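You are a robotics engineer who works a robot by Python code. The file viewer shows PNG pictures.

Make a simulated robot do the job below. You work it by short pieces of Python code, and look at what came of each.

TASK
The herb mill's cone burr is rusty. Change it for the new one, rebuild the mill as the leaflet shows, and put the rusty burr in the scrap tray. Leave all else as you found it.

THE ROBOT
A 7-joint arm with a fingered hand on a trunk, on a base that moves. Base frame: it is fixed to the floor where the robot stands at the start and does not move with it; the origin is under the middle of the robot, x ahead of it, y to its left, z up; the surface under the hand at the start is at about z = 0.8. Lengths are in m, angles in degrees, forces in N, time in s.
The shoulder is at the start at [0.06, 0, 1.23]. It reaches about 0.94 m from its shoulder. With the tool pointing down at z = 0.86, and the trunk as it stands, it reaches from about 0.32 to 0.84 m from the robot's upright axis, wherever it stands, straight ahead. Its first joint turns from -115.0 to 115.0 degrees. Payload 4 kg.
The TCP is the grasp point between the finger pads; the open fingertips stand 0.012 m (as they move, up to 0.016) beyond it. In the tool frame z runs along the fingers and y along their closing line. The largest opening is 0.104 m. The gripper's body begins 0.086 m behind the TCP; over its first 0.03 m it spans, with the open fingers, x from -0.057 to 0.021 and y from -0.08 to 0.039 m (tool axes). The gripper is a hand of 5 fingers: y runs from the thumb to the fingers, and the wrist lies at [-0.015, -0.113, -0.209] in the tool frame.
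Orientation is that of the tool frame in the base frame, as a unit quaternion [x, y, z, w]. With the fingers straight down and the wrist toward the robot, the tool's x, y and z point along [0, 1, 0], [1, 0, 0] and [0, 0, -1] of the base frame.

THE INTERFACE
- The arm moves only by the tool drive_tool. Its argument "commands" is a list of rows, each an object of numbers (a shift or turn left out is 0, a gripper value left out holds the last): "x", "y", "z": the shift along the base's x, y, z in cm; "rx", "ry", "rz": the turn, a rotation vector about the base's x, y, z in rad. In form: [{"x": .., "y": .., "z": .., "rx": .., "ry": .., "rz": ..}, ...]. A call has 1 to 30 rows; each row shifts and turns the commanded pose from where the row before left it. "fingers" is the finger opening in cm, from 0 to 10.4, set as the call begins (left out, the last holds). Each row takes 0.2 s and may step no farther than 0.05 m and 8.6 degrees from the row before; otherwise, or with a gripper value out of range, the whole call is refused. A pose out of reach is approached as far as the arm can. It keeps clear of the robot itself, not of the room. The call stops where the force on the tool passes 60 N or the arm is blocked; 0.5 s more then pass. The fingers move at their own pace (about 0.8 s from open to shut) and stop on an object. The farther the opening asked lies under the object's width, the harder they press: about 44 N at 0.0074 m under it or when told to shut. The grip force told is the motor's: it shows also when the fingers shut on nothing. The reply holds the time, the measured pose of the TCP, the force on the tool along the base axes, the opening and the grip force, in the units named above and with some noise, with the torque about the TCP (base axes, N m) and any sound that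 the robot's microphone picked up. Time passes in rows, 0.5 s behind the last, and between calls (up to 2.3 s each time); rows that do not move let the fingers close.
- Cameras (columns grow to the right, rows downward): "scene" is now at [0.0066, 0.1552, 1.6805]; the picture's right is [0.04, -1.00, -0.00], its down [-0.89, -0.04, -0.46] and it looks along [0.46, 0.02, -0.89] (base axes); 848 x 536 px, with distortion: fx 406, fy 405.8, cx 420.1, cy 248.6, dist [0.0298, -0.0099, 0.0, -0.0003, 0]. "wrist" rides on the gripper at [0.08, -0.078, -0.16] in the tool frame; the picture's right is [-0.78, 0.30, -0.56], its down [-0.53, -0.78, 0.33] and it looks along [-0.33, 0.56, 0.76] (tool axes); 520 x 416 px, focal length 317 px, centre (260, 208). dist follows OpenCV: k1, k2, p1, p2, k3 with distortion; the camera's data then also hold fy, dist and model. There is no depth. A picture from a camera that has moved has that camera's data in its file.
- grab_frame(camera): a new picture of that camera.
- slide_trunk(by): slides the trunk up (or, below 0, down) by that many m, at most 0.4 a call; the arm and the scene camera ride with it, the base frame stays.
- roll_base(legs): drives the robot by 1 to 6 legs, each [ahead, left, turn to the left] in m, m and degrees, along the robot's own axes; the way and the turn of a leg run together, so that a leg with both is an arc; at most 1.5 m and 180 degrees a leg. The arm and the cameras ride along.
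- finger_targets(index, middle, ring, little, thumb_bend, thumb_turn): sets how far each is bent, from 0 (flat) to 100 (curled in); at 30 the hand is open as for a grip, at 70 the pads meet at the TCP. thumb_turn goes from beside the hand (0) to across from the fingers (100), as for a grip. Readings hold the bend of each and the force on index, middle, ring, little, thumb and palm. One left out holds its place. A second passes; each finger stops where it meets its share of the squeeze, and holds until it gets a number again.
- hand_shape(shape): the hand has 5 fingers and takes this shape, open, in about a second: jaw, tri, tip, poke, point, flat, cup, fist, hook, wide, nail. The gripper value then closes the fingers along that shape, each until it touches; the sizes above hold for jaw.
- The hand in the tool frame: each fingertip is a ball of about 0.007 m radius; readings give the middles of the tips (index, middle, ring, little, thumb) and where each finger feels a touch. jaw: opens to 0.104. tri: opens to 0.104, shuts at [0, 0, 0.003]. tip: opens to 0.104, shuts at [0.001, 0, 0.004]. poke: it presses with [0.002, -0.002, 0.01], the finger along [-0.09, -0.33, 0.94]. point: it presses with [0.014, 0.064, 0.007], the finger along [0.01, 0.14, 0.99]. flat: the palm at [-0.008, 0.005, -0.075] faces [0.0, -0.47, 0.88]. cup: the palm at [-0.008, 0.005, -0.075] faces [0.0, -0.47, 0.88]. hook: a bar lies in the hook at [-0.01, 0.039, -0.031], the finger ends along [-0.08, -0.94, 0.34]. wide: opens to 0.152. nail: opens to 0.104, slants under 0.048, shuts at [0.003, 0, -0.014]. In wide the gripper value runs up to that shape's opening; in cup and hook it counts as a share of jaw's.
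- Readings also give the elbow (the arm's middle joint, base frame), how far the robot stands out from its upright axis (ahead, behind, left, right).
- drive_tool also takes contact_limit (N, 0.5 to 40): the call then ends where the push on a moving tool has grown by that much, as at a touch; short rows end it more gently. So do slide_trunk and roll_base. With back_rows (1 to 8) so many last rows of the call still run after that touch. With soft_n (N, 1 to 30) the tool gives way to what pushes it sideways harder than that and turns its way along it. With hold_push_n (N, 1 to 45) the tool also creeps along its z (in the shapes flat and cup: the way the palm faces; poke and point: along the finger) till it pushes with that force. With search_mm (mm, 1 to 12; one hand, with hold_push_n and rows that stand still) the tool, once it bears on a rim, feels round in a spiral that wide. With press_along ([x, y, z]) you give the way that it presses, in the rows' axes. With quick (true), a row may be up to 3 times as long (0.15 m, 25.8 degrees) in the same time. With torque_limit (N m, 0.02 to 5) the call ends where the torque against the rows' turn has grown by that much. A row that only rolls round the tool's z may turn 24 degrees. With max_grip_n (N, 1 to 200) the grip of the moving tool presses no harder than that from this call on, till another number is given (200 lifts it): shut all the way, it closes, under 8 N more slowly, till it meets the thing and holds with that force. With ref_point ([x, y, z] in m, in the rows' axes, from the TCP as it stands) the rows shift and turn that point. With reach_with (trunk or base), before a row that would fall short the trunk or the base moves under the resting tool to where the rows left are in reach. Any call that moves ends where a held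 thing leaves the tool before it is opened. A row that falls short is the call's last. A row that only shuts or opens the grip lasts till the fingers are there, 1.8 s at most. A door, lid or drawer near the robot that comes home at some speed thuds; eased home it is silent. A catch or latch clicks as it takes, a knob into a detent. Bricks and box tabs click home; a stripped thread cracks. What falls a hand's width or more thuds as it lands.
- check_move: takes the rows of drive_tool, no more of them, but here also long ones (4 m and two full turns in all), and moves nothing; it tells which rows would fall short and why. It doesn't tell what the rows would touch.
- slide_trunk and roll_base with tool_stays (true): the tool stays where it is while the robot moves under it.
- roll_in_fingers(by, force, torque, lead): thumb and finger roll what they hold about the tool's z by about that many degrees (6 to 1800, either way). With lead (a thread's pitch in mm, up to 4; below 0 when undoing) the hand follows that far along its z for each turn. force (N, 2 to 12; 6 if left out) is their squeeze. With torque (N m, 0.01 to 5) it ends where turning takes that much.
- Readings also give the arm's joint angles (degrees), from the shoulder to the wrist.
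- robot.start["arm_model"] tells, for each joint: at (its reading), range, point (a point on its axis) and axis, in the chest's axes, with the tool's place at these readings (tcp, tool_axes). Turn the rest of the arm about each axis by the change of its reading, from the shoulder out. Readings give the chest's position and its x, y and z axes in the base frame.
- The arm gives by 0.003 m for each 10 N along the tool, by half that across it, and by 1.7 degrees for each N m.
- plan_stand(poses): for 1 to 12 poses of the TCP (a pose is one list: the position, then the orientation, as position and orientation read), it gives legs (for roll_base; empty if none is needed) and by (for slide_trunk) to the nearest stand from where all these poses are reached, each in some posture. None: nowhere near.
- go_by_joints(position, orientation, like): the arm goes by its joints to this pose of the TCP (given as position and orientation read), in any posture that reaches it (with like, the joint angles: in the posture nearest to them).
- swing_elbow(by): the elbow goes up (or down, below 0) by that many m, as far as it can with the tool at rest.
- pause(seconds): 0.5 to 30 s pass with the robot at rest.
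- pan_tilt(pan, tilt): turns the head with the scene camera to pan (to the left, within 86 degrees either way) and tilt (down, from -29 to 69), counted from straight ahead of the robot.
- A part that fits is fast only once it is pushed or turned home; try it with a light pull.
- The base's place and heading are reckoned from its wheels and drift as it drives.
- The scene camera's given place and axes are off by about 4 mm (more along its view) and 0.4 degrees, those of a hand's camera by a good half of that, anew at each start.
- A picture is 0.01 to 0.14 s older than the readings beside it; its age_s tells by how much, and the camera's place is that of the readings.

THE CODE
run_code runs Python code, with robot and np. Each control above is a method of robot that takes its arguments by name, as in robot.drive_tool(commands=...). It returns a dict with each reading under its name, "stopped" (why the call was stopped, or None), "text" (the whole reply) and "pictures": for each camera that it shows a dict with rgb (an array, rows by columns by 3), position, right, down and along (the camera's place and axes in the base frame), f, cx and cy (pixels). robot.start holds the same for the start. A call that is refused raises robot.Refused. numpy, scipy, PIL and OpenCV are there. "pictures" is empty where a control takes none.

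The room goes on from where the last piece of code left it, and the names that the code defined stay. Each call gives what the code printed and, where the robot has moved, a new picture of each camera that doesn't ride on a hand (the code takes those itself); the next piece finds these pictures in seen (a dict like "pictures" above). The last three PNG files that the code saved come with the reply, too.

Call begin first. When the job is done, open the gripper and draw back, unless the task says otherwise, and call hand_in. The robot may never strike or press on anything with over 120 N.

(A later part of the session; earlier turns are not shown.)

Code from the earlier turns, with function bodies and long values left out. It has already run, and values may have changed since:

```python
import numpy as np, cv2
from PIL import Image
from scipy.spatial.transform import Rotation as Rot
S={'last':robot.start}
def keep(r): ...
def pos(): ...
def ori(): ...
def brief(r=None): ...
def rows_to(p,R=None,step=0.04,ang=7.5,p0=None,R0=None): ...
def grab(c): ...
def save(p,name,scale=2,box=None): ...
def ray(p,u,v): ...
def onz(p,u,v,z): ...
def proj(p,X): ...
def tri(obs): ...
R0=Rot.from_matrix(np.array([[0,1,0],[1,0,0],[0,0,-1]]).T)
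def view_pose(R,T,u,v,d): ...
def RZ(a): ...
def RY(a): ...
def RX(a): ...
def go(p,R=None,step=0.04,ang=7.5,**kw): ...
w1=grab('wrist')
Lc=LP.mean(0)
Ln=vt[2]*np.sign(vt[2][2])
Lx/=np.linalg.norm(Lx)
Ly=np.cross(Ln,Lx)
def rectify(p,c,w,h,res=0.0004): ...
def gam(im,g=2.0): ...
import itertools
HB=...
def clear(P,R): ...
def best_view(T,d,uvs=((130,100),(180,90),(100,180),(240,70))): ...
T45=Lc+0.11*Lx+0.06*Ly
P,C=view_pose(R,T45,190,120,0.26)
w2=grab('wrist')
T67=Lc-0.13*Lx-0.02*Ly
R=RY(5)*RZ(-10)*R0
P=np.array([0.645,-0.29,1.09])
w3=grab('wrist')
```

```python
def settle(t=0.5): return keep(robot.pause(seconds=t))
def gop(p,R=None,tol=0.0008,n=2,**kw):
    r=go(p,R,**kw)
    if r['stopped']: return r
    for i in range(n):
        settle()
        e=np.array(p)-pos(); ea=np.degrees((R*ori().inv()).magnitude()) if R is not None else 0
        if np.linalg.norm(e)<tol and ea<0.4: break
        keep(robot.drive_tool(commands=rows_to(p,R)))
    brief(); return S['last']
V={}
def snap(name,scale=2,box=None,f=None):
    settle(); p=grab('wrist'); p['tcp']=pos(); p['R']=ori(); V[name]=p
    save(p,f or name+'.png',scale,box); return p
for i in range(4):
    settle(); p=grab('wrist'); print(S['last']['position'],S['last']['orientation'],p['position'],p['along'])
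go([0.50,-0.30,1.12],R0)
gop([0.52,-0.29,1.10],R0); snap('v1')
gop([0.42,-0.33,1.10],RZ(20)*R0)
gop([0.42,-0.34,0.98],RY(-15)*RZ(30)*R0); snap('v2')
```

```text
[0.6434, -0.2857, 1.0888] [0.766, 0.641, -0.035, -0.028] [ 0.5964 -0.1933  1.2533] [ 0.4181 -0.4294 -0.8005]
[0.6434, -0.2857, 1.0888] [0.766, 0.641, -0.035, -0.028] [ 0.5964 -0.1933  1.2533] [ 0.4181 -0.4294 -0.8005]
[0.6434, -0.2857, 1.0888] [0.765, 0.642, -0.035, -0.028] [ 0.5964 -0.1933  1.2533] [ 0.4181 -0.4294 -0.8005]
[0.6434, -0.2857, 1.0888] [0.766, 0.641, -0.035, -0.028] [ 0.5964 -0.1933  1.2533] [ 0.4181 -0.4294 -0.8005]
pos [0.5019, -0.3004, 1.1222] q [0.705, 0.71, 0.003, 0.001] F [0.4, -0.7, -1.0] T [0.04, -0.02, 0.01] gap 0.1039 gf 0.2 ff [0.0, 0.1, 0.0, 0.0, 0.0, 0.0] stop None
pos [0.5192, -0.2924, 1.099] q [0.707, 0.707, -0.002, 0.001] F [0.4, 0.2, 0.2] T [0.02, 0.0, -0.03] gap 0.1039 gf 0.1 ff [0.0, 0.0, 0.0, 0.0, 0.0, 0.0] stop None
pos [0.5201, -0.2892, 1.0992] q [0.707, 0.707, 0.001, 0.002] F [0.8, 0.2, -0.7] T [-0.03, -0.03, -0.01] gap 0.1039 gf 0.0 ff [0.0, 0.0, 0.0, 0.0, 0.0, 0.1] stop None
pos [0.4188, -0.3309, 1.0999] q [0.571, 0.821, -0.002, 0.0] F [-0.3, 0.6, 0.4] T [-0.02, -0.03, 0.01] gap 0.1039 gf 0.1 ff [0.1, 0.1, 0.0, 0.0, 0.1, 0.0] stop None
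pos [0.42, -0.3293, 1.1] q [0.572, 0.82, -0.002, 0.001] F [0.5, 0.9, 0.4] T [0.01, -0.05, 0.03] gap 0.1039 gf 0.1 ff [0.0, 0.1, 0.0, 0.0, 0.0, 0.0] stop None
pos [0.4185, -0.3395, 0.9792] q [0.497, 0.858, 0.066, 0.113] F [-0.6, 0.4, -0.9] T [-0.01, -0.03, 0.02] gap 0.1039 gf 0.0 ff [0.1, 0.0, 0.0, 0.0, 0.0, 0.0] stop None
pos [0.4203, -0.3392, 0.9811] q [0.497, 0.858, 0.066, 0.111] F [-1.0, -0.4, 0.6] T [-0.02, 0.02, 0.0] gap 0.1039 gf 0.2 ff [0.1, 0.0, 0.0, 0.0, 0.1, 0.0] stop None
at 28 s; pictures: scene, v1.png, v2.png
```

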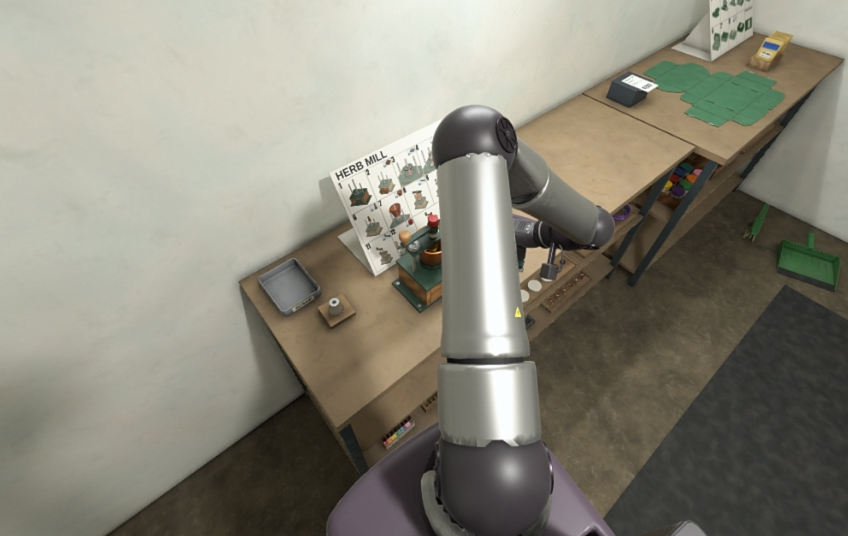

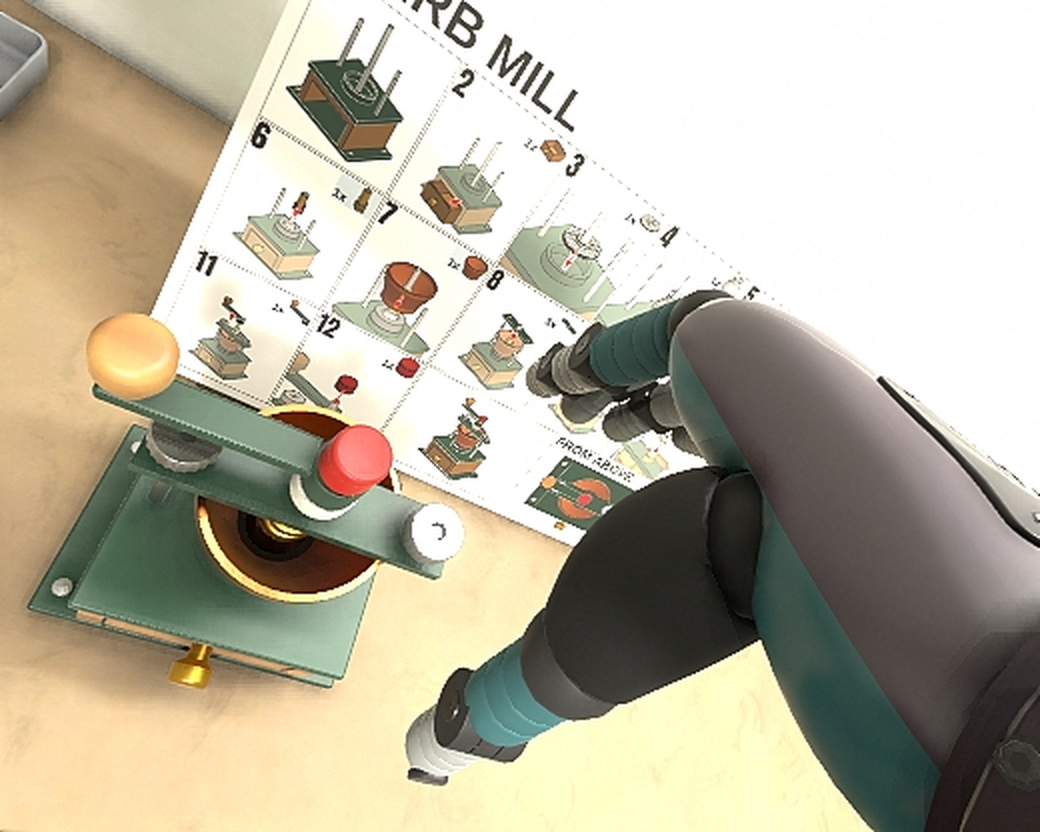

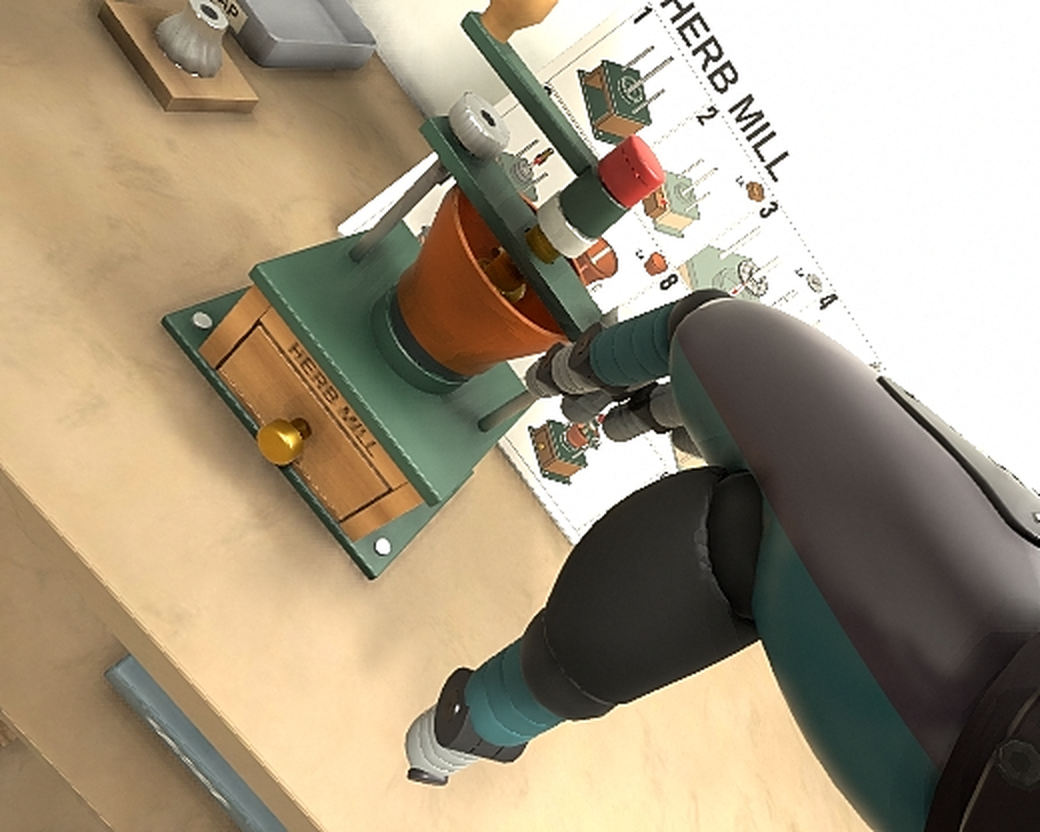

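```python
def gop(p,R=None,tol=0.0006,n=2,**kw):
    rows=rows_to(p,R,kw.pop('step',0.04),kw.pop('ang',7.5))
    while rows:
        r=keep(robot.drive_tool(commands=rows[:30],**kw)); rows=rows[30:]
        if r['stopped']: brief(r); return r
    for i in range(n):
        e=np.array(p)-pos(); ea=np.degrees((R*ori().inv()).magnitude()) if R is not None else 0
        if np.linalg.norm(e)<tol and ea<0.3: break
        keep(robot.drive_tool(commands=rows_to(p,R)+[{}]))
    brief(); return S['last']
gop([0.42,-0.36,1.10],RZ(30)*R0)
gop([0.52,-0.40,1.10],RZ(60)*R0); print(S['last']['joint angles'])
gop([0.54,-0.42,1.00],RZ(70)*R0); snap('v3'); print(S['last']['text'])
gop([0.52,-0.40,1.12],RZ(60)*R0)
gop([0.56,-0.26,1.12],RZ(50)*R0); snap('v4'); print(S['last']['joint angles'])
gop([0.52,-0.25,1.12],RZ(-40)*R0); snap('v5'); print(S['last']['joint angles'])
```

```text
pos [0.4216, -0.3605, 1.0994] q [0.498, 0.867, -0.002, 0.0] F [0.1, -0.3, -0.8] T [-0.02, 0.01, -0.01] gap 0.1039 gf 0.1 ff [0.0, 0.0, 0.0, 0.1, 0.1, 0.0] stop None
pos [0.5213, -0.3978, 1.1016] q [0.26, 0.966, 0.0, 0.002] F [-0.2, -0.1, 0.1] T [-0.02, 0.01, 0.01] gap 0.1039 gf 0.1 ff [0.1, 0.0, 0.0, 0.1, 0.1, 0.1] stop None
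[35.6, 68.5, -47.4, 40.8, -105.4, -103.2, 57.0]
pos [0.5395, -0.4189, 1.0003] q [0.177, 0.984, 0.0, 0.002] F [0.6, -0.3, 0.3] T [-0.02, 0.01, -0.01] gap 0.1039 gf 0.0 ff [0.0, 0.0, 0.0, 0.0, 0.1, 0.1] stop None
clock: 37.7
position: [0.5395, -0.4189, 1.0003]
orientation: [0.176, 0.984, -0.001, 0.002]
force: [-0.5, 0.0, -0.2]
mean force: [-0.12, -0.01, 0.21]
torque: [-0.04, -0.01, 0.0]
finger_gap: 0.1039
grasp_force: 0.1
shape: jaw
bend: [30.0, 30.0, 30.0, 30.0, 30.0, 97.0]
finger forces: [0.0, 0.0, 0.0, 0.1, 0.1, 0.0]
fingertips: [[0.0059, 0.0579, 0.0024], [-0.0106, 0.0592, 0.0039], [-0.0279, 0.0583, 0.0], [-0.0425, 0.0576, -0.019], [0.0002, -0.059, 0.0027]]
joint angles: [45.1, 87.2, -44.9, 12.4, -103.7, -104.1, 58.7]
elbow: [0.3067, -0.2486, 1.2477]
trunk travel left (down, up): [-0.81, 0.18]
robot x, y, heading: [0.0027, -0.0011, -0.2]
stands out: [0.609, 0.276, 0.276, 0.596]
chest position: [0.0018, -0.0025, 1.2305]
chest axes: [[1.0, 0.0, -0.0017], [0.0, 1.0, 0.0012], [0.0017, -0.0012, 1.0]]
head pan, tilt: [-31.9, 49.9]
pos [0.5199, -0.3999, 1.1187] q [0.26, 0.966, -0.002, 0.0] F [0.0, -0.2, 0.3] T [0.02, -0.03, -0.05] gap 0.1039 gf 0.0 ff [0.0, 0.0, 0.0, 0.1, 0.0, 0.1] stop None
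pos [0.5601, -0.2601, 1.1179] q [0.343, 0.939, 0.002, 0.0] F [-0.5, -0.1, 0.0] T [-0.02, 0.0, -0.03] gap 0.1039 gf 0.0 ff [0.0, 0.0, 0.0, 0.0, 0.0, 0.1] stop None
[12.0, 55.3, -51.8, 70.5, -103.6, -89.6, 62.1]
pos [0.5193, -0.25, 1.121] q [0.905, 0.426, -0.002, 0.002] F [0.3, -0.4, -0.7] T [0.01, 0.0, 0.0] gap 0.1039 gf 0.1 ff [0.0, 0.0, 0.0, 0.0, 0.1, 0.0] stop None
[-25.6, 50.1, -76.3, 106.4, -99.6, -39.0, 133.8]
at 49 s; pictures: scene, v3.png, v4.png, v5.png
```

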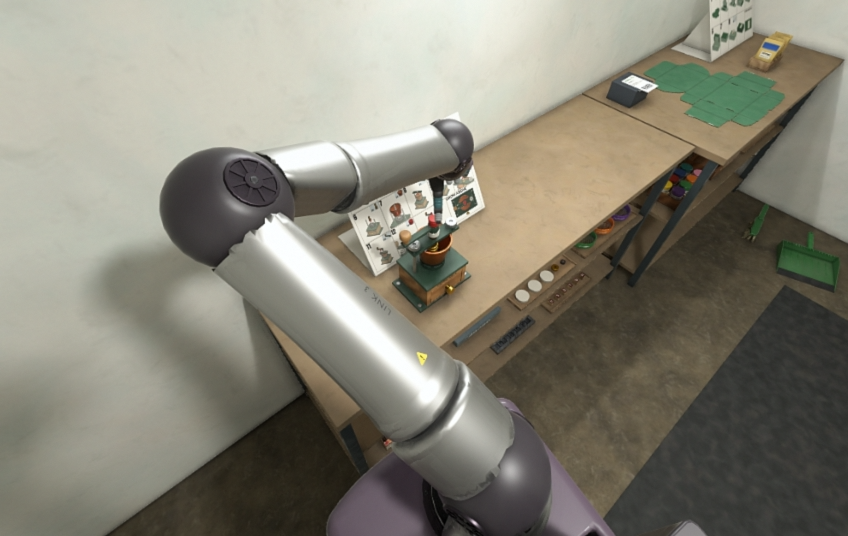

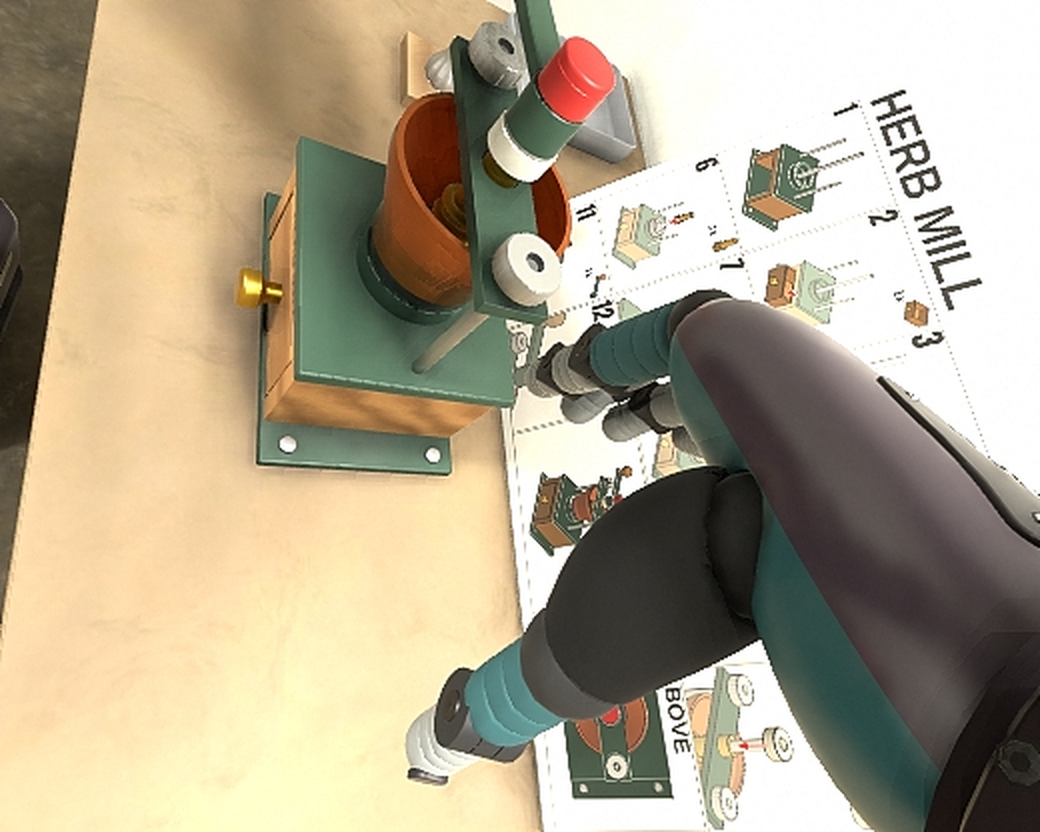

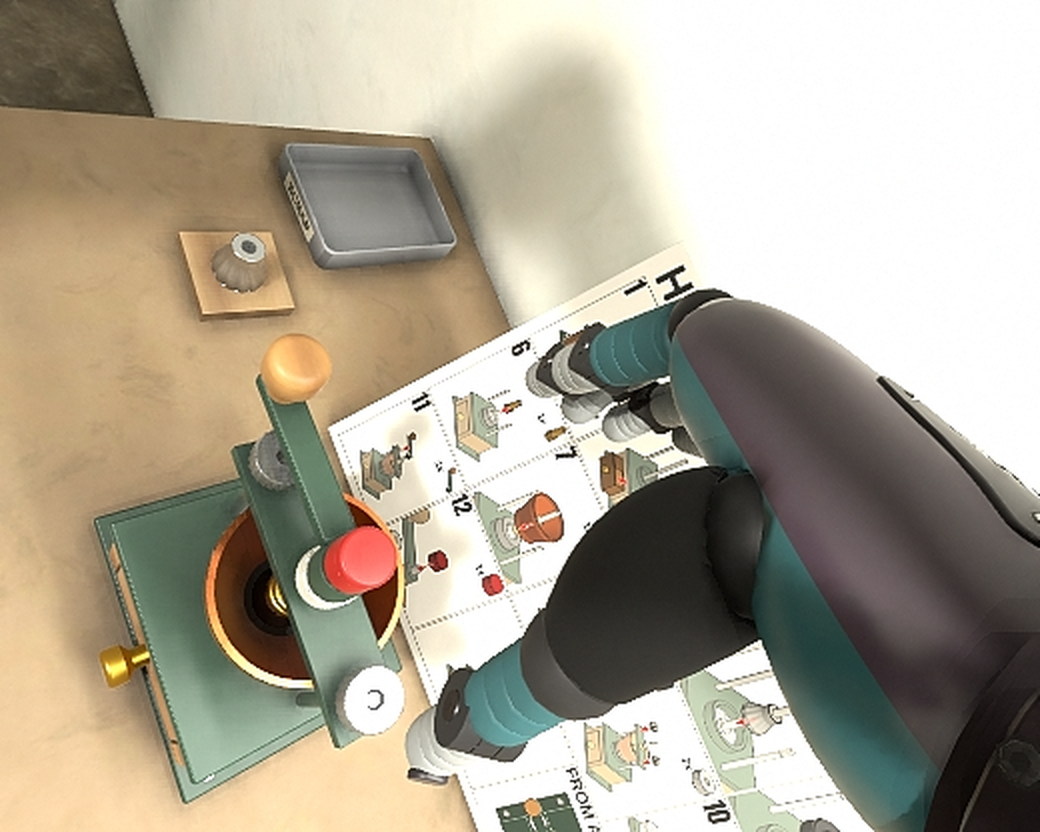

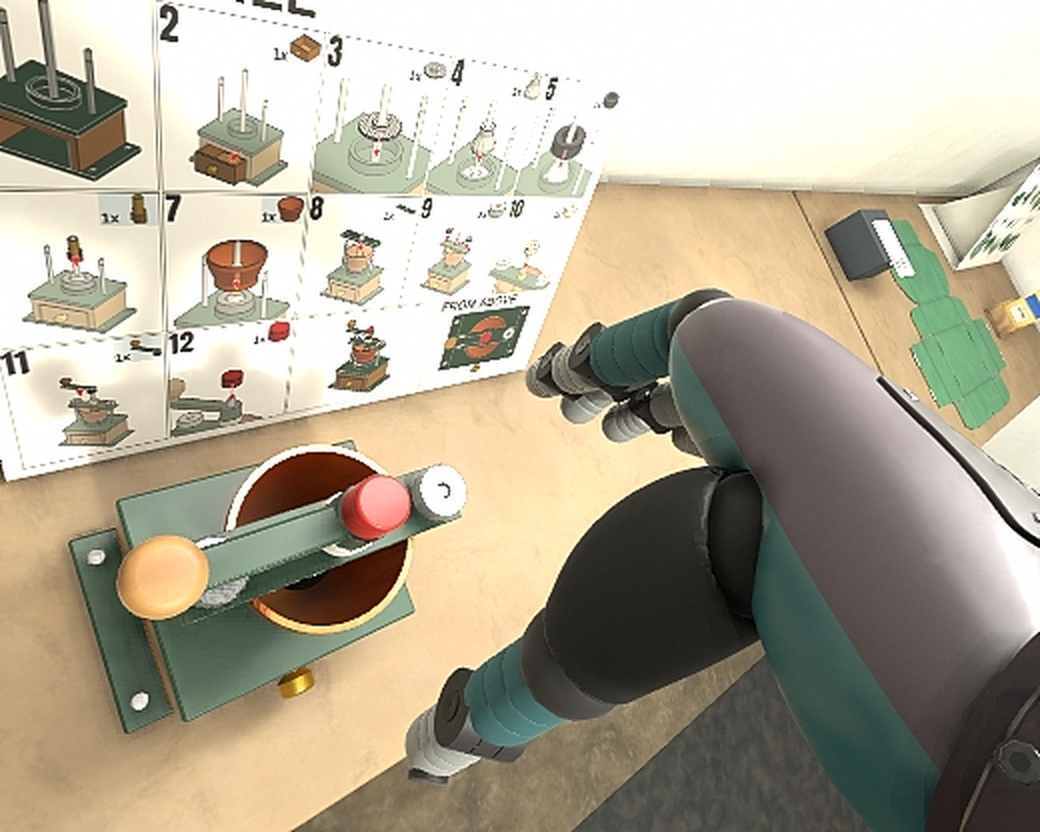

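```python
from scipy.optimize import least_squares
V['w1']=w1;V['w2']=w2;V['w3']=w3
def cam_R(p):
    M=np.stack([p['right'],p['down'],p['along']],1); return Rot.from_matrix(M)
res=0.0005; Wd,Hd=0.50,0.36
hm=np.zeros((416,520),np.uint8)
cv2.fillPoly(hm,[np.array([(255,170),(290,150),(350,135),(400,150),(520,215),(520,416),(440,416),(375,335),(280,370),(230,400),(195,395),(195,350),(255,300),(280,250),(300,228),(255,205)])],255)
def rect2(p):
    q=dict(p); im=p['rgb'].copy()
    g=cv2.cvtColor(im,cv2.COLOR_RGB2GRAY)
    q['rgb']=g; a=rectify(q,Lc,Wd,Hd,res)
    q['rgb']=255-hm; m=rectify(q,Lc,Wd,Hd,res)>250
    return cv2.GaussianBlur(a,(0,0),1.5),m
RE={k:rect2(p) for k,p in V.items()}
def r2w(x,y): return Lc+(-Wd/2+x*res)*Lx+(Hd/2-y*res)*Ly
tracks=[]
for ref in ['v1','v5','w2']:
    a,m=RE[ref]
    mm=cv2.erode(m.astype(np.uint8),np.ones((61,61)))
    mm[:110]=0; mm[640:]=0; mm[:,:90]=0; mm[:,910:]=0
    pts=cv2.goodFeaturesToTrack(a,60,0.03,35,mask=mm,blockSize=15)[:,0].astype(int)
    for x,y in pts:
        t=a[y-24:y+25,x-24:x+25]
        tr={ref:proj(V[ref],r2w(x,y))[0]}
        for k in V:
            if k==ref: continue
            b,mb=RE[k]; s=30
            if y-24-s<0 or x-24-s<0: continue
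            sub=b[y-24-s:y+25+s,x-24-s:x+25+s]
            c=cv2.matchTemplate(sub,t,cv2.TM_CCOEFF_NORMED)
            _,mx,_,(ix,iy)=cv2.minMaxLoc(c)
            if mx<0.88 or not(0<ix<c.shape[1]-1 and 0<iy<c.shape[0]-1): continue
            X,Y=x-s+ix,y-s+iy
            if not mb[Y-24:Y+25,X-24:X+25].all(): continue
            dx=0.5*(c[iy,ix-1]-c[iy,ix+1])/(c[iy,ix-1]-2*mx+c[iy,ix+1]); dy=0.5*(c[iy-1,ix]-c[iy+1,ix])/(c[iy-1,ix]-2*mx+c[iy+1,ix])
            tr[k]=proj(V[k],r2w(X+dx,Y+dy))[0]
        if len(tr)>=3: tracks.append(tr)
print(len(tracks),{k:sum(k in t for t in tracks) for k in V})
def h(x,y): return np.array([(x+0.5)/2-0.5,(y+0.5)/2-0.5])
man={'sFL':dict(v1=h(62,587),v2=h(202,320),v5=h(139,701)),
'sFR':dict(v2=h(383,547),v3=h(288,443)),
'sBR':dict(v3=h(432,455),w1=h(115,514)),
'sBL':dict(v5=h(96,556),w3=h(21,631)),
'nutR':dict(v1=h(437,531),v3=h(535,262),v4=h(375,699),v5=h(444,490),w1=h(163,331),w3=h(372,800)),
'nutL':dict(v2=h(489,117),v3=h(505,47)),
'burr':dict(v2=h(211,12),v4=h(248,247))}
alltr=list(man.values())+tracks
def corr(p,x):
    Rc=cam_R(p); Rn=(Rc*Rot.from_rotvec(x[3:6])).as_matrix()
    q=dict(p); q['position']=np.array(p['position'])+Rc.apply(x[:3]); q['right'],q['down'],q['along']=Rn.T
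    if len(x)>6: q['f']=p['f']*(1+x[6])
    return q
def pp(p,X):
    Q=X-p['position']; z=Q@p['along']; return np.array([p['f']*(Q@p['right'])/z+p['cx'],p['f']*(Q@p['down'])/z+p['cy']])
def tri2(obs):
    A=np.zeros((3,3));b=np.zeros(3)
    for p,(u,v) in obs:
        d=(u-p['cx'])/p['f']*p['right']+(v-p['cy'])/p['f']*p['down']+p['along']; d=d/np.linalg.norm(d)
        M=np.eye(3)-np.outer(d,d);A+=M;b+=M@p['position']
    return np.linalg.solve(A,b)
def resid(x,det=False):
    Vc={k:corr(p,x) for k,p in V.items()}; out=[]; per={}
    for t in alltr:
        X=tri2([(Vc[k],uv) for k,uv in t.items()])
        for k,uv in t.items():
            e=pp(Vc[k],X)-uv; out+=list(e); per.setdefault(k,[]).append(e)
    if det: return per
    return np.array(out+list(x[:3]/0.003*0.5)+list(x[3:6]/0.005*0.5))
print('rms0',np.sqrt(np.mean(resid(np.zeros(6))**2)))
sol=least_squares(resid,np.zeros(6),loss='soft_l1',f_scale=0.5,x_scale=0.001)
print(sol.x[:3]*1000,np.degrees(sol.x[3:]),np.sqrt(np.mean(sol.fun**2)))
for k,e in resid(sol.x,True).items(): print(k,np.mean(e,0),np.std(e,0))
```

```text
93 {'v1': 90, 'v2': 23, 'v3': 26, 'v4': 25, 'v5': 84, 'w1': 64, 'w2': 7, 'w3': 78}
rms0 0.7162038846213935
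[-6.4558  1.438   4.4266] [-0.0408  0.6458 -0.1027] 0.431699996099823
v1 [-0.5199 -0.5638] [0.1384 0.1974]
v2 [0.0829 0.3038] [0.2418 0.29  ]
v5 [0.4707 0.0725] [0.1835 0.1872]
v3 [ 0.3706 -0.1327] [0.4713 0.3466]
w1 [0.0365 0.4199] [0.1982 0.2911]
w3 [-0.0413  0.2184] [0.2712 0.2161]
v4 [0.0099 0.1694] [0.1345 0.3839]
w2 [-0.1466 -0.8039] [0.1397 0.65  ]
at 49 s; pictures: none, as the robot has not moved
```

```python
keys=list(V.keys())
def resid2(x,det=False,sp=0.0006,sa=0.0015):
    Vc={k:corr(p,x[:6]+x[6+6*i:12+6*i]) for i,(k,p) in enumerate((k,V[k]) for k in keys)}; out=[]; per={}; Xs=[]
    for t in alltr:
        X=tri2([(Vc[k],uv) for k,uv in t.items()]); Xs.append(X)
        for k,uv in t.items():
            e=pp(Vc[k],X)-uv; out+=list(e/0.3); per.setdefault(k,[]).append(e)
    if det: return per,Xs
    d=x[6:].reshape(-1,6)
    return np.array(out+list(x[:3]/0.0025)+list(x[3:6]/0.004)+list(d[:,:3].ravel()/sp)+list(d[:,3:].ravel()/sa))
sol2=least_squares(resid2,np.zeros(6+6*len(keys)),loss='soft_l1',f_scale=2,x_scale=0.001,max_nfev=12)
x=sol2.x; print(x[:3]*1000,np.degrees(x[3:6]))
per,Xs=resid2(x,True)
for i,k in enumerate(keys): print(k,x[6+6*i:9+6*i]*1000,np.degrees(x[9+6*i:12+6*i]),np.std(per[k],0))
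for n,X in zip(man,Xs): print(n,X)
p=V['v1']; im=cv2.resize(p['rgb'],None,fx=4,fy=4,interpolation=cv2.INTER_CUBIC)
for q,col in((p,(255,0,0)),(corr(p,x[:6]),(0,200,0))):
  for t in S['last']['fingertips']:
    X=p['tcp']+p['R'].apply(t); u=pp(q,X); rr=317.1*0.007/((X-q['position'])@q['along'])
    cv2.circle(im,(int(u[0]*4+1.5),int(u[1]*4+1.5)),int(rr*4),col,1)
Image.fromarray(im[600:1664,700:1500]).save('a.png')
```

```text
[-0.0501  1.3043  2.2972] [-0.0473  0.1585  0.1331]
v1 [-0.5558 -0.6344  0.008 ] [ 0.0298 -0.0323 -0.0554] [0.0758 0.0632]
v2 [-0.0452  0.2454  0.2922] [0.037  0.0246 0.0927] [0.0966 0.1353]
v3 [ 0.1383 -0.3781 -0.4662] [ 0.0184 -0.0034 -0.0009] [0.0923 0.1055]
v4 [-0.4083 -0.1546  0.5882] [-0.0231  0.0242 -0.0048] [0.0847 0.0826]
v5 [ 0.0061 -0.1644 -0.0191] [ 0.0034  0.0704 -0.0249] [0.0725 0.06  ]
w1 [0.4179 0.6935 0.2988] [-0.1254 -0.0271  0.0471] [0.0851 0.0464]
w2 [0.1389 0.0216 0.0627] [ 0.0063  0.0398 -0.0486] [0.0883 0.1205]
w3 [ 0.2633  0.4829 -0.6912] [ 0.0243 -0.0756  0.0209] [0.1003 0.0551]
sFL [ 0.493  -0.1806  0.8133]
sFR [ 0.5142 -0.3367  0.8135]
sBR [ 0.6027 -0.325   0.8137]
sBL [ 0.5821 -0.1684  0.814 ]
nutR [ 0.556  -0.3086  0.9931]
nutL [ 0.5405 -0.1964  0.9932]
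burr [0.5909 0.0011 0.8524]
at 49 s; pictures: a.png
```

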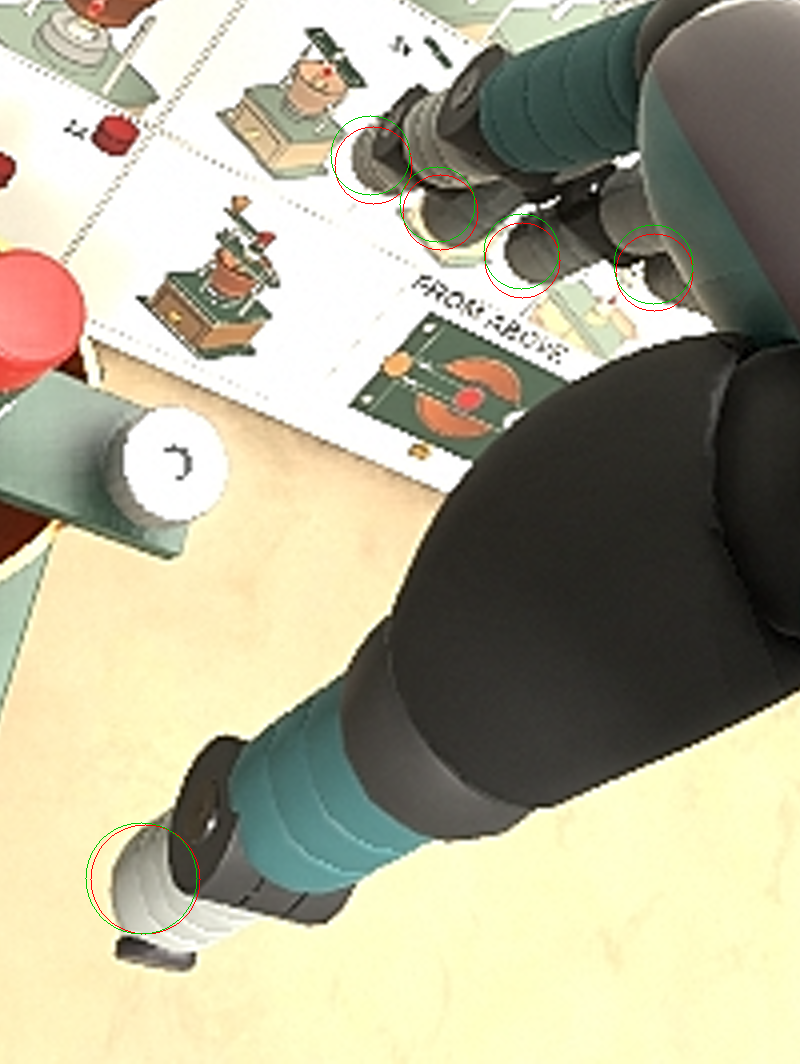

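```python
CAL=sol2.x[:6].copy()
VC={k:corr(V[k],CAL+sol2.x[6+6*i:12+6*i]) for i,k in enumerate(keys)}
AX=np.array([0.5482,-0.2526]); MY=7.8
def snap(name,scale=2,box=None,f=None,show=True):
    settle(); p=grab('wrist'); p['tcp']=pos(); p['R']=ori(); V[name]=p; VC[name]=corr(p,CAL)
    if show: save(p,f or name+'.png',scale,box)
    return VC[name]
def ppn(p,P):
    Q=P-p['position']; z=Q@p['along']
    if 'dist' in p: return proj(p,P).T
    return p['f']*(Q@p['right'])/z+p['cx'],p['f']*(Q@p['down'])/z+p['cy']
def plane_view(p,o,ex,ey,xr,yr,res=0.0002,grid=0.01,g=1.0,lab=(0,0)):
    xs=np.arange(xr[0],xr[1],res); ys=np.arange(yr[1],yr[0],-res)
    X,Y=np.meshgrid(xs,ys); P=np.array(o)+X.reshape(-1,1)*np.array(ex)+Y.reshape(-1,1)*np.array(ey)
    U,W=ppn(p,P)
    im=cv2.remap(gam(p['rgb'],g),U.reshape(X.shape).astype(np.float32),W.reshape(X.shape).astype(np.float32),cv2.INTER_CUBIC)
    if grid:
        ov=im.copy()
        for gx in np.arange(np.ceil(xr[0]/grid)*grid,xr[1],grid):
            c=int(round((gx-xr[0])/res)); cv2.line(ov,(c,0),(c,im.shape[0]),(0,255,255) if abs(gx)>1e-6 else (255,0,255),1); cv2.putText(im,'%d'%round(gx*1000),(c+2,12),0,0.4,(0,0,255),1)
        for gy in np.arange(np.ceil(yr[0]/grid)*grid,yr[1],grid):
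            c=int(round((yr[1]-gy)/res)); cv2.line(ov,(0,c),(im.shape[1],c),(0,255,255) if abs(gy)>1e-6 else (255,0,255),1); cv2.putText(im,'%d'%round(gy*1000),(2,c-2),0,0.4,(0,0,255),1)
        im=cv2.addWeighted(im,0.65,ov,0.35,0)
    return im
def side(p,ax,zr,w=0.05,res=0.0002,**k):
    d=np.array([ax[0]-p['position'][0],ax[1]-p['position'][1],0]); d/=np.linalg.norm(d)
    ex=np.cross(d,[0,0,1]); return plane_view(p,[ax[0],ax[1],0],ex,[0,0,1],(-w,w),zr,res,**k)
def top(p,c,z,w=0.03,res=0.0001,grid=0.005,**k):
    # picture right = -y, up = +x
    return plane_view(p,[c[0],c[1],z],[0,-1,0],[1,0,0],(-w,w),(-w,w),res,grid,**k)
def put(name,*ims):
    H=max(i.shape[0] for i in ims)
    Image.fromarray(np.hstack([np.pad(i,((0,H-i.shape[0]),(0,4),(0,0))) for i in ims])).save(name)
put('a.png',side(VC['v2'],AX,(0.86,1.07),0.07),side(VC['v3'],AX,(0.86,1.07),0.055))
put('b.png',side(VC['w1'],AX,(0.97,1.06),0.03,0.0001),side(VC['w1'],[0.556,-0.3086],(0.96,1.02),0.03,0.0001))
```

```text
at 49 s; pictures: a.png, b.png
```

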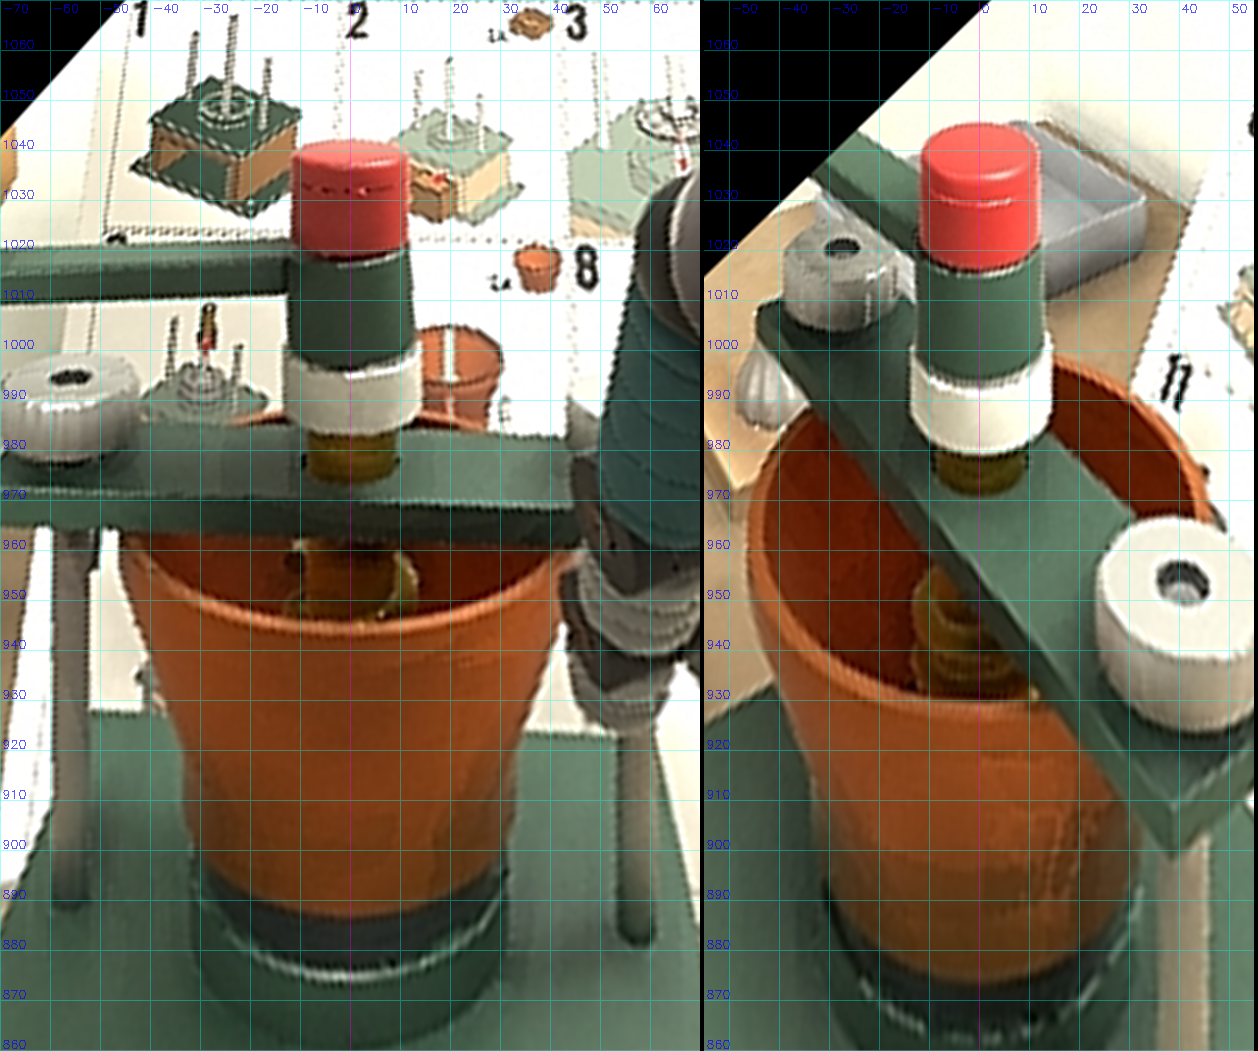

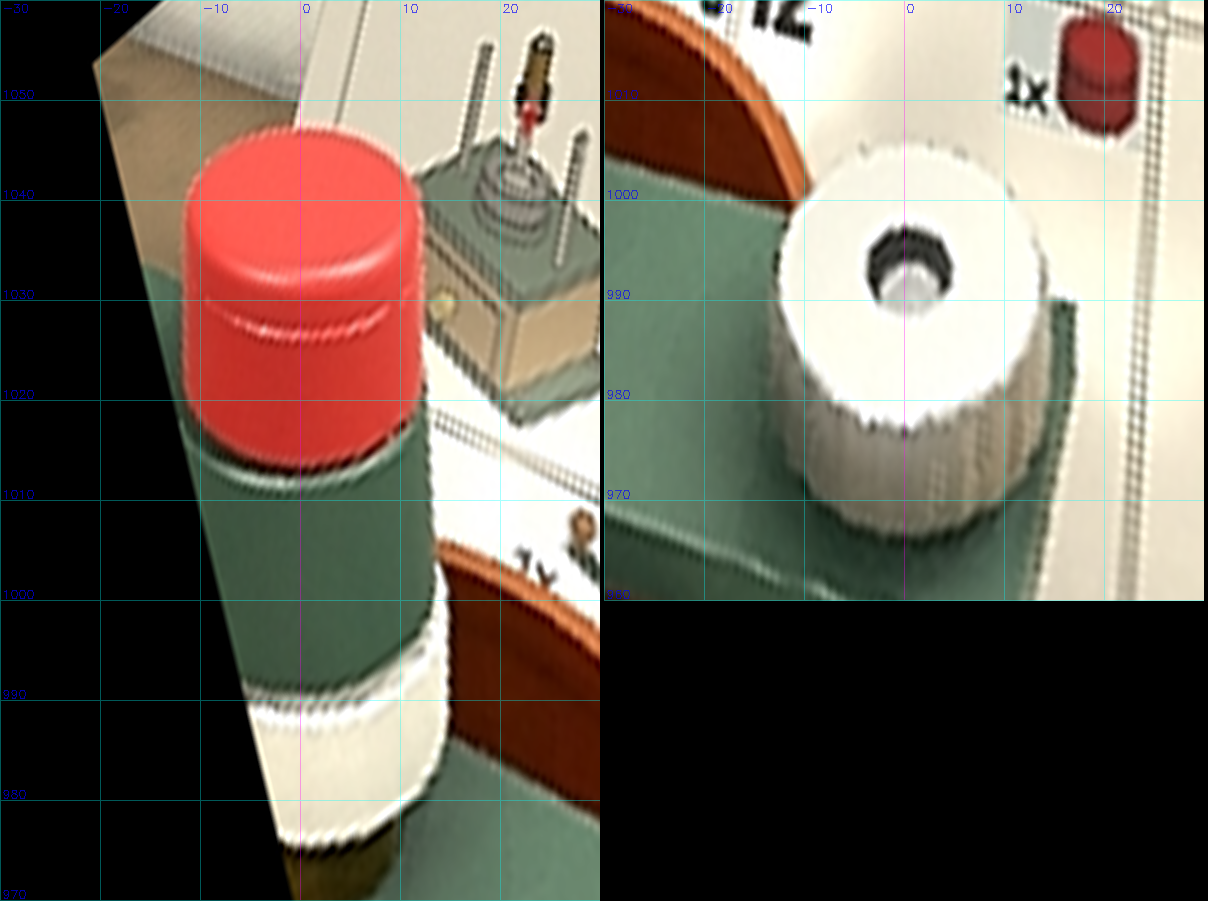

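```python
gop([0.50,-0.25,1.13],R0)
FT={}
for sh in ['tri','tip','jaw']:
    keep(robot.hand_shape(shape=sh))
    for g in [10,8,6,4,3,2,1]:
        r=keep(robot.drive_tool(commands=[{},{}],fingers=g))
        FT[sh,g]=np.array(r['fingertips']); print(sh,g,r['finger_gap'],r['fingertips'],r['bend'])
    if sh!='jaw':
        keep(robot.drive_tool(commands=[{},{}],fingers=3)); snap('h_'+sh)
```

```text
pos [0.5012, -0.2504, 1.1294] q [0.707, 0.707, 0.002, -0.002] F [0.7, -0.7, -1.0] T [0.0, -0.01, 0.0] gap 0.1039 gf 0.1 ff [0.0, 0.1, 0.0, 0.0, 0.1, 0.1] stop None
tri 10 0.0971 [[0.009, 0.0548, 0.0041], [-0.0087, 0.0565, 0.0038], [-0.0252, -0.0077, -0.0555], [-0.0362, -0.0088, -0.0605], [-0.0003, -0.0572, 0.0019]] [32.0, 32.0, 95.0, 95.0, 33.0, 97.0]
tri 8 0.0791 [[0.0095, 0.0477, 0.0041], [-0.0079, 0.0467, 0.0038], [-0.0252, -0.0077, -0.0555], [-0.0367, -0.0085, -0.0608], [-0.0003, -0.0465, 0.003]] [39.0, 39.0, 95.0, 96.0, 39.0, 99.0]
tri 6 0.0593 [[0.0094, 0.0373, 0.0037], [-0.009, 0.0366, 0.0039], [-0.0252, -0.0077, -0.0555], [-0.0366, -0.0075, -0.0625], [-0.0002, -0.0381, 0.003]] [47.0, 47.0, 95.0, 96.0, 48.0, 100.0]
tri 4 0.0364 [[0.0082, 0.027, 0.0041], [-0.0086, 0.0269, 0.0046], [-0.0252, -0.0077, -0.0555], [-0.0366, -0.0075, -0.0625], [-0.0001, -0.0258, 0.003]] [55.0, 55.0, 95.0, 96.0, 56.0, 100.0]
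tri 3 0.0284 [[0.0081, 0.0211, 0.0042], [-0.0098, 0.021, 0.004], [-0.0252, -0.0077, -0.0555], [-0.0367, -0.0078, -0.0609], [-0.0004, -0.0219, 0.0029]] [59.0, 59.0, 95.0, 96.0, 59.0, 100.0]
tri 2 0.0187 [[0.0091, 0.0169, 0.0033], [-0.0086, 0.0172, 0.004], [-0.0252, -0.0077, -0.0555], [-0.0371, -0.0089, -0.062], [0.0003, -0.0177, 0.003]] [62.0, 63.0, 95.0, 96.0, 63.0, 100.0]
tri 1 0.009 [[0.0088, 0.0117, 0.0038], [-0.0084, 0.0114, 0.0027], [-0.0252, -0.0077, -0.0555], [-0.0369, -0.0081, -0.0611], [0.0005, -0.0123, 0.0034]] [67.0, 67.0, 95.0, 96.0, 67.0, 100.0]
tip 10 0.0968 [[-0.0004, 0.0566, 0.0029], [-0.0087, -0.0041, -0.0466], [-0.0252, -0.0077, -0.0555], [-0.0369, -0.0081, -0.0611], [0.0002, -0.057, 0.002]] [31.0, 93.0, 95.0, 96.0, 34.0, 97.0]
tip 8 0.0789 [[0.0011, 0.0464, 0.004], [-0.0087, -0.0041, -0.0466], [-0.0249, -0.0081, -0.0547], [-0.0357, -0.0073, -0.0624], [0.0011, -0.0475, 0.0029]] [39.0, 93.0, 95.0, 96.0, 40.0, 99.0]
tip 6 0.0556 [[-0.0005, 0.0357, 0.0038], [-0.0087, -0.0041, -0.0466], [-0.0254, -0.0069, -0.055], [-0.0357, -0.0073, -0.0624], [0.0008, -0.0366, 0.0031]] [48.0, 93.0, 95.0, 96.0, 49.0, 100.0]
tip 4 0.039 [[0.0, 0.027, 0.0041], [-0.0087, -0.0041, -0.0466], [-0.0254, -0.0069, -0.055], [-0.0372, -0.0081, -0.0625], [-0.0003, -0.0284, 0.0032]] [54.0, 93.0, 95.0, 96.0, 55.0, 100.0]
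tip 3 0.0299 [[-0.0001, 0.0216, 0.0037], [-0.0087, -0.0041, -0.0466], [-0.0254, -0.0069, -0.055], [-0.036, -0.0076, -0.0614], [0.0001, -0.0222, 0.0032]] [59.0, 93.0, 95.0, 96.0, 58.0, 100.0]
tip 2 0.0148 [[-0.0001, 0.0141, 0.0041], [-0.0087, -0.0041, -0.0466], [-0.0248, -0.0071, -0.0562], [-0.0368, -0.0076, -0.0616], [0.0001, -0.0146, 0.0031]] [64.0, 93.0, 95.0, 96.0, 64.0, 100.0]
tip 1 0.0095 [[0.001, 0.0105, 0.0036], [-0.0087, -0.0041, -0.0466], [-0.0247, -0.0068, -0.0548], [-0.0368, -0.0076, -0.0616], [-0.0004, -0.012, 0.0031]] [66.0, 93.0, 95.0, 96.0, 67.0, 100.0]
jaw 10 0.097 [[0.0057, 0.0577, 0.0024], [-0.0112, 0.0563, 0.0048], [-0.0281, 0.0585, -0.0001], [-0.0432, 0.0556, -0.0191], [0.0007, -0.0578, 0.0019]] [32.0, 32.0, 32.0, 31.0, 14.0, 97.0]
jaw 8 0.0785 [[0.0058, 0.0471, 0.0033], [-0.0114, 0.0468, 0.0035], [-0.0277, 0.0479, 0.0001], [-0.0436, 0.0474, -0.0149], [0.0004, -0.0483, 0.0027]] [39.0, 39.0, 39.0, 39.0, 40.0, 99.0]
jaw 6 0.059 [[0.0064, 0.0373, 0.0044], [-0.0109, 0.0378, 0.005], [-0.0285, 0.0379, -0.0007], [-0.042, 0.0367, -0.0111], [-0.0001, -0.0376, 0.0036]] [47.0, 47.0, 47.0, 47.0, 48.0, 100.0]
jaw 4 0.0387 [[0.0064, 0.0259, 0.0041], [-0.0116, 0.027, 0.0043], [-0.0262, 0.027, 0.0006], [-0.0434, 0.03, -0.0124], [0.0001, -0.0265, 0.0033]] [55.0, 55.0, 55.0, 55.0, 55.0, 100.0]
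jaw 3 0.0298 [[0.0061, 0.0228, 0.004], [-0.0111, 0.0223, 0.0041], [-0.0277, 0.0223, 0.0016], [-0.0428, 0.0249, -0.0127], [0.0006, -0.0215, 0.0025]] [58.0, 59.0, 58.0, 58.0, 58.0, 100.0]
jaw 2 0.0196 [[0.0062, 0.0168, 0.0038], [-0.0107, 0.0162, 0.0037], [-0.0272, 0.0183, 0.0], [-0.0429, 0.0205, -0.0118], [-0.0007, -0.0163, 0.0026]] [63.0, 63.0, 62.0, 62.0, 63.0, 100.0]
jaw 1 0.0087 [[0.0058, 0.0116, 0.0041], [-0.0106, 0.012, 0.0042], [-0.0263, 0.0128, 0.0005], [-0.0431, 0.0151, -0.0127], [-0.0001, -0.0135, 0.0032]] [66.0, 66.0, 66.0, 66.0, 66.0, 100.0]
at 82 s; pictures: scene, h_tri.png, h_tip.png
```

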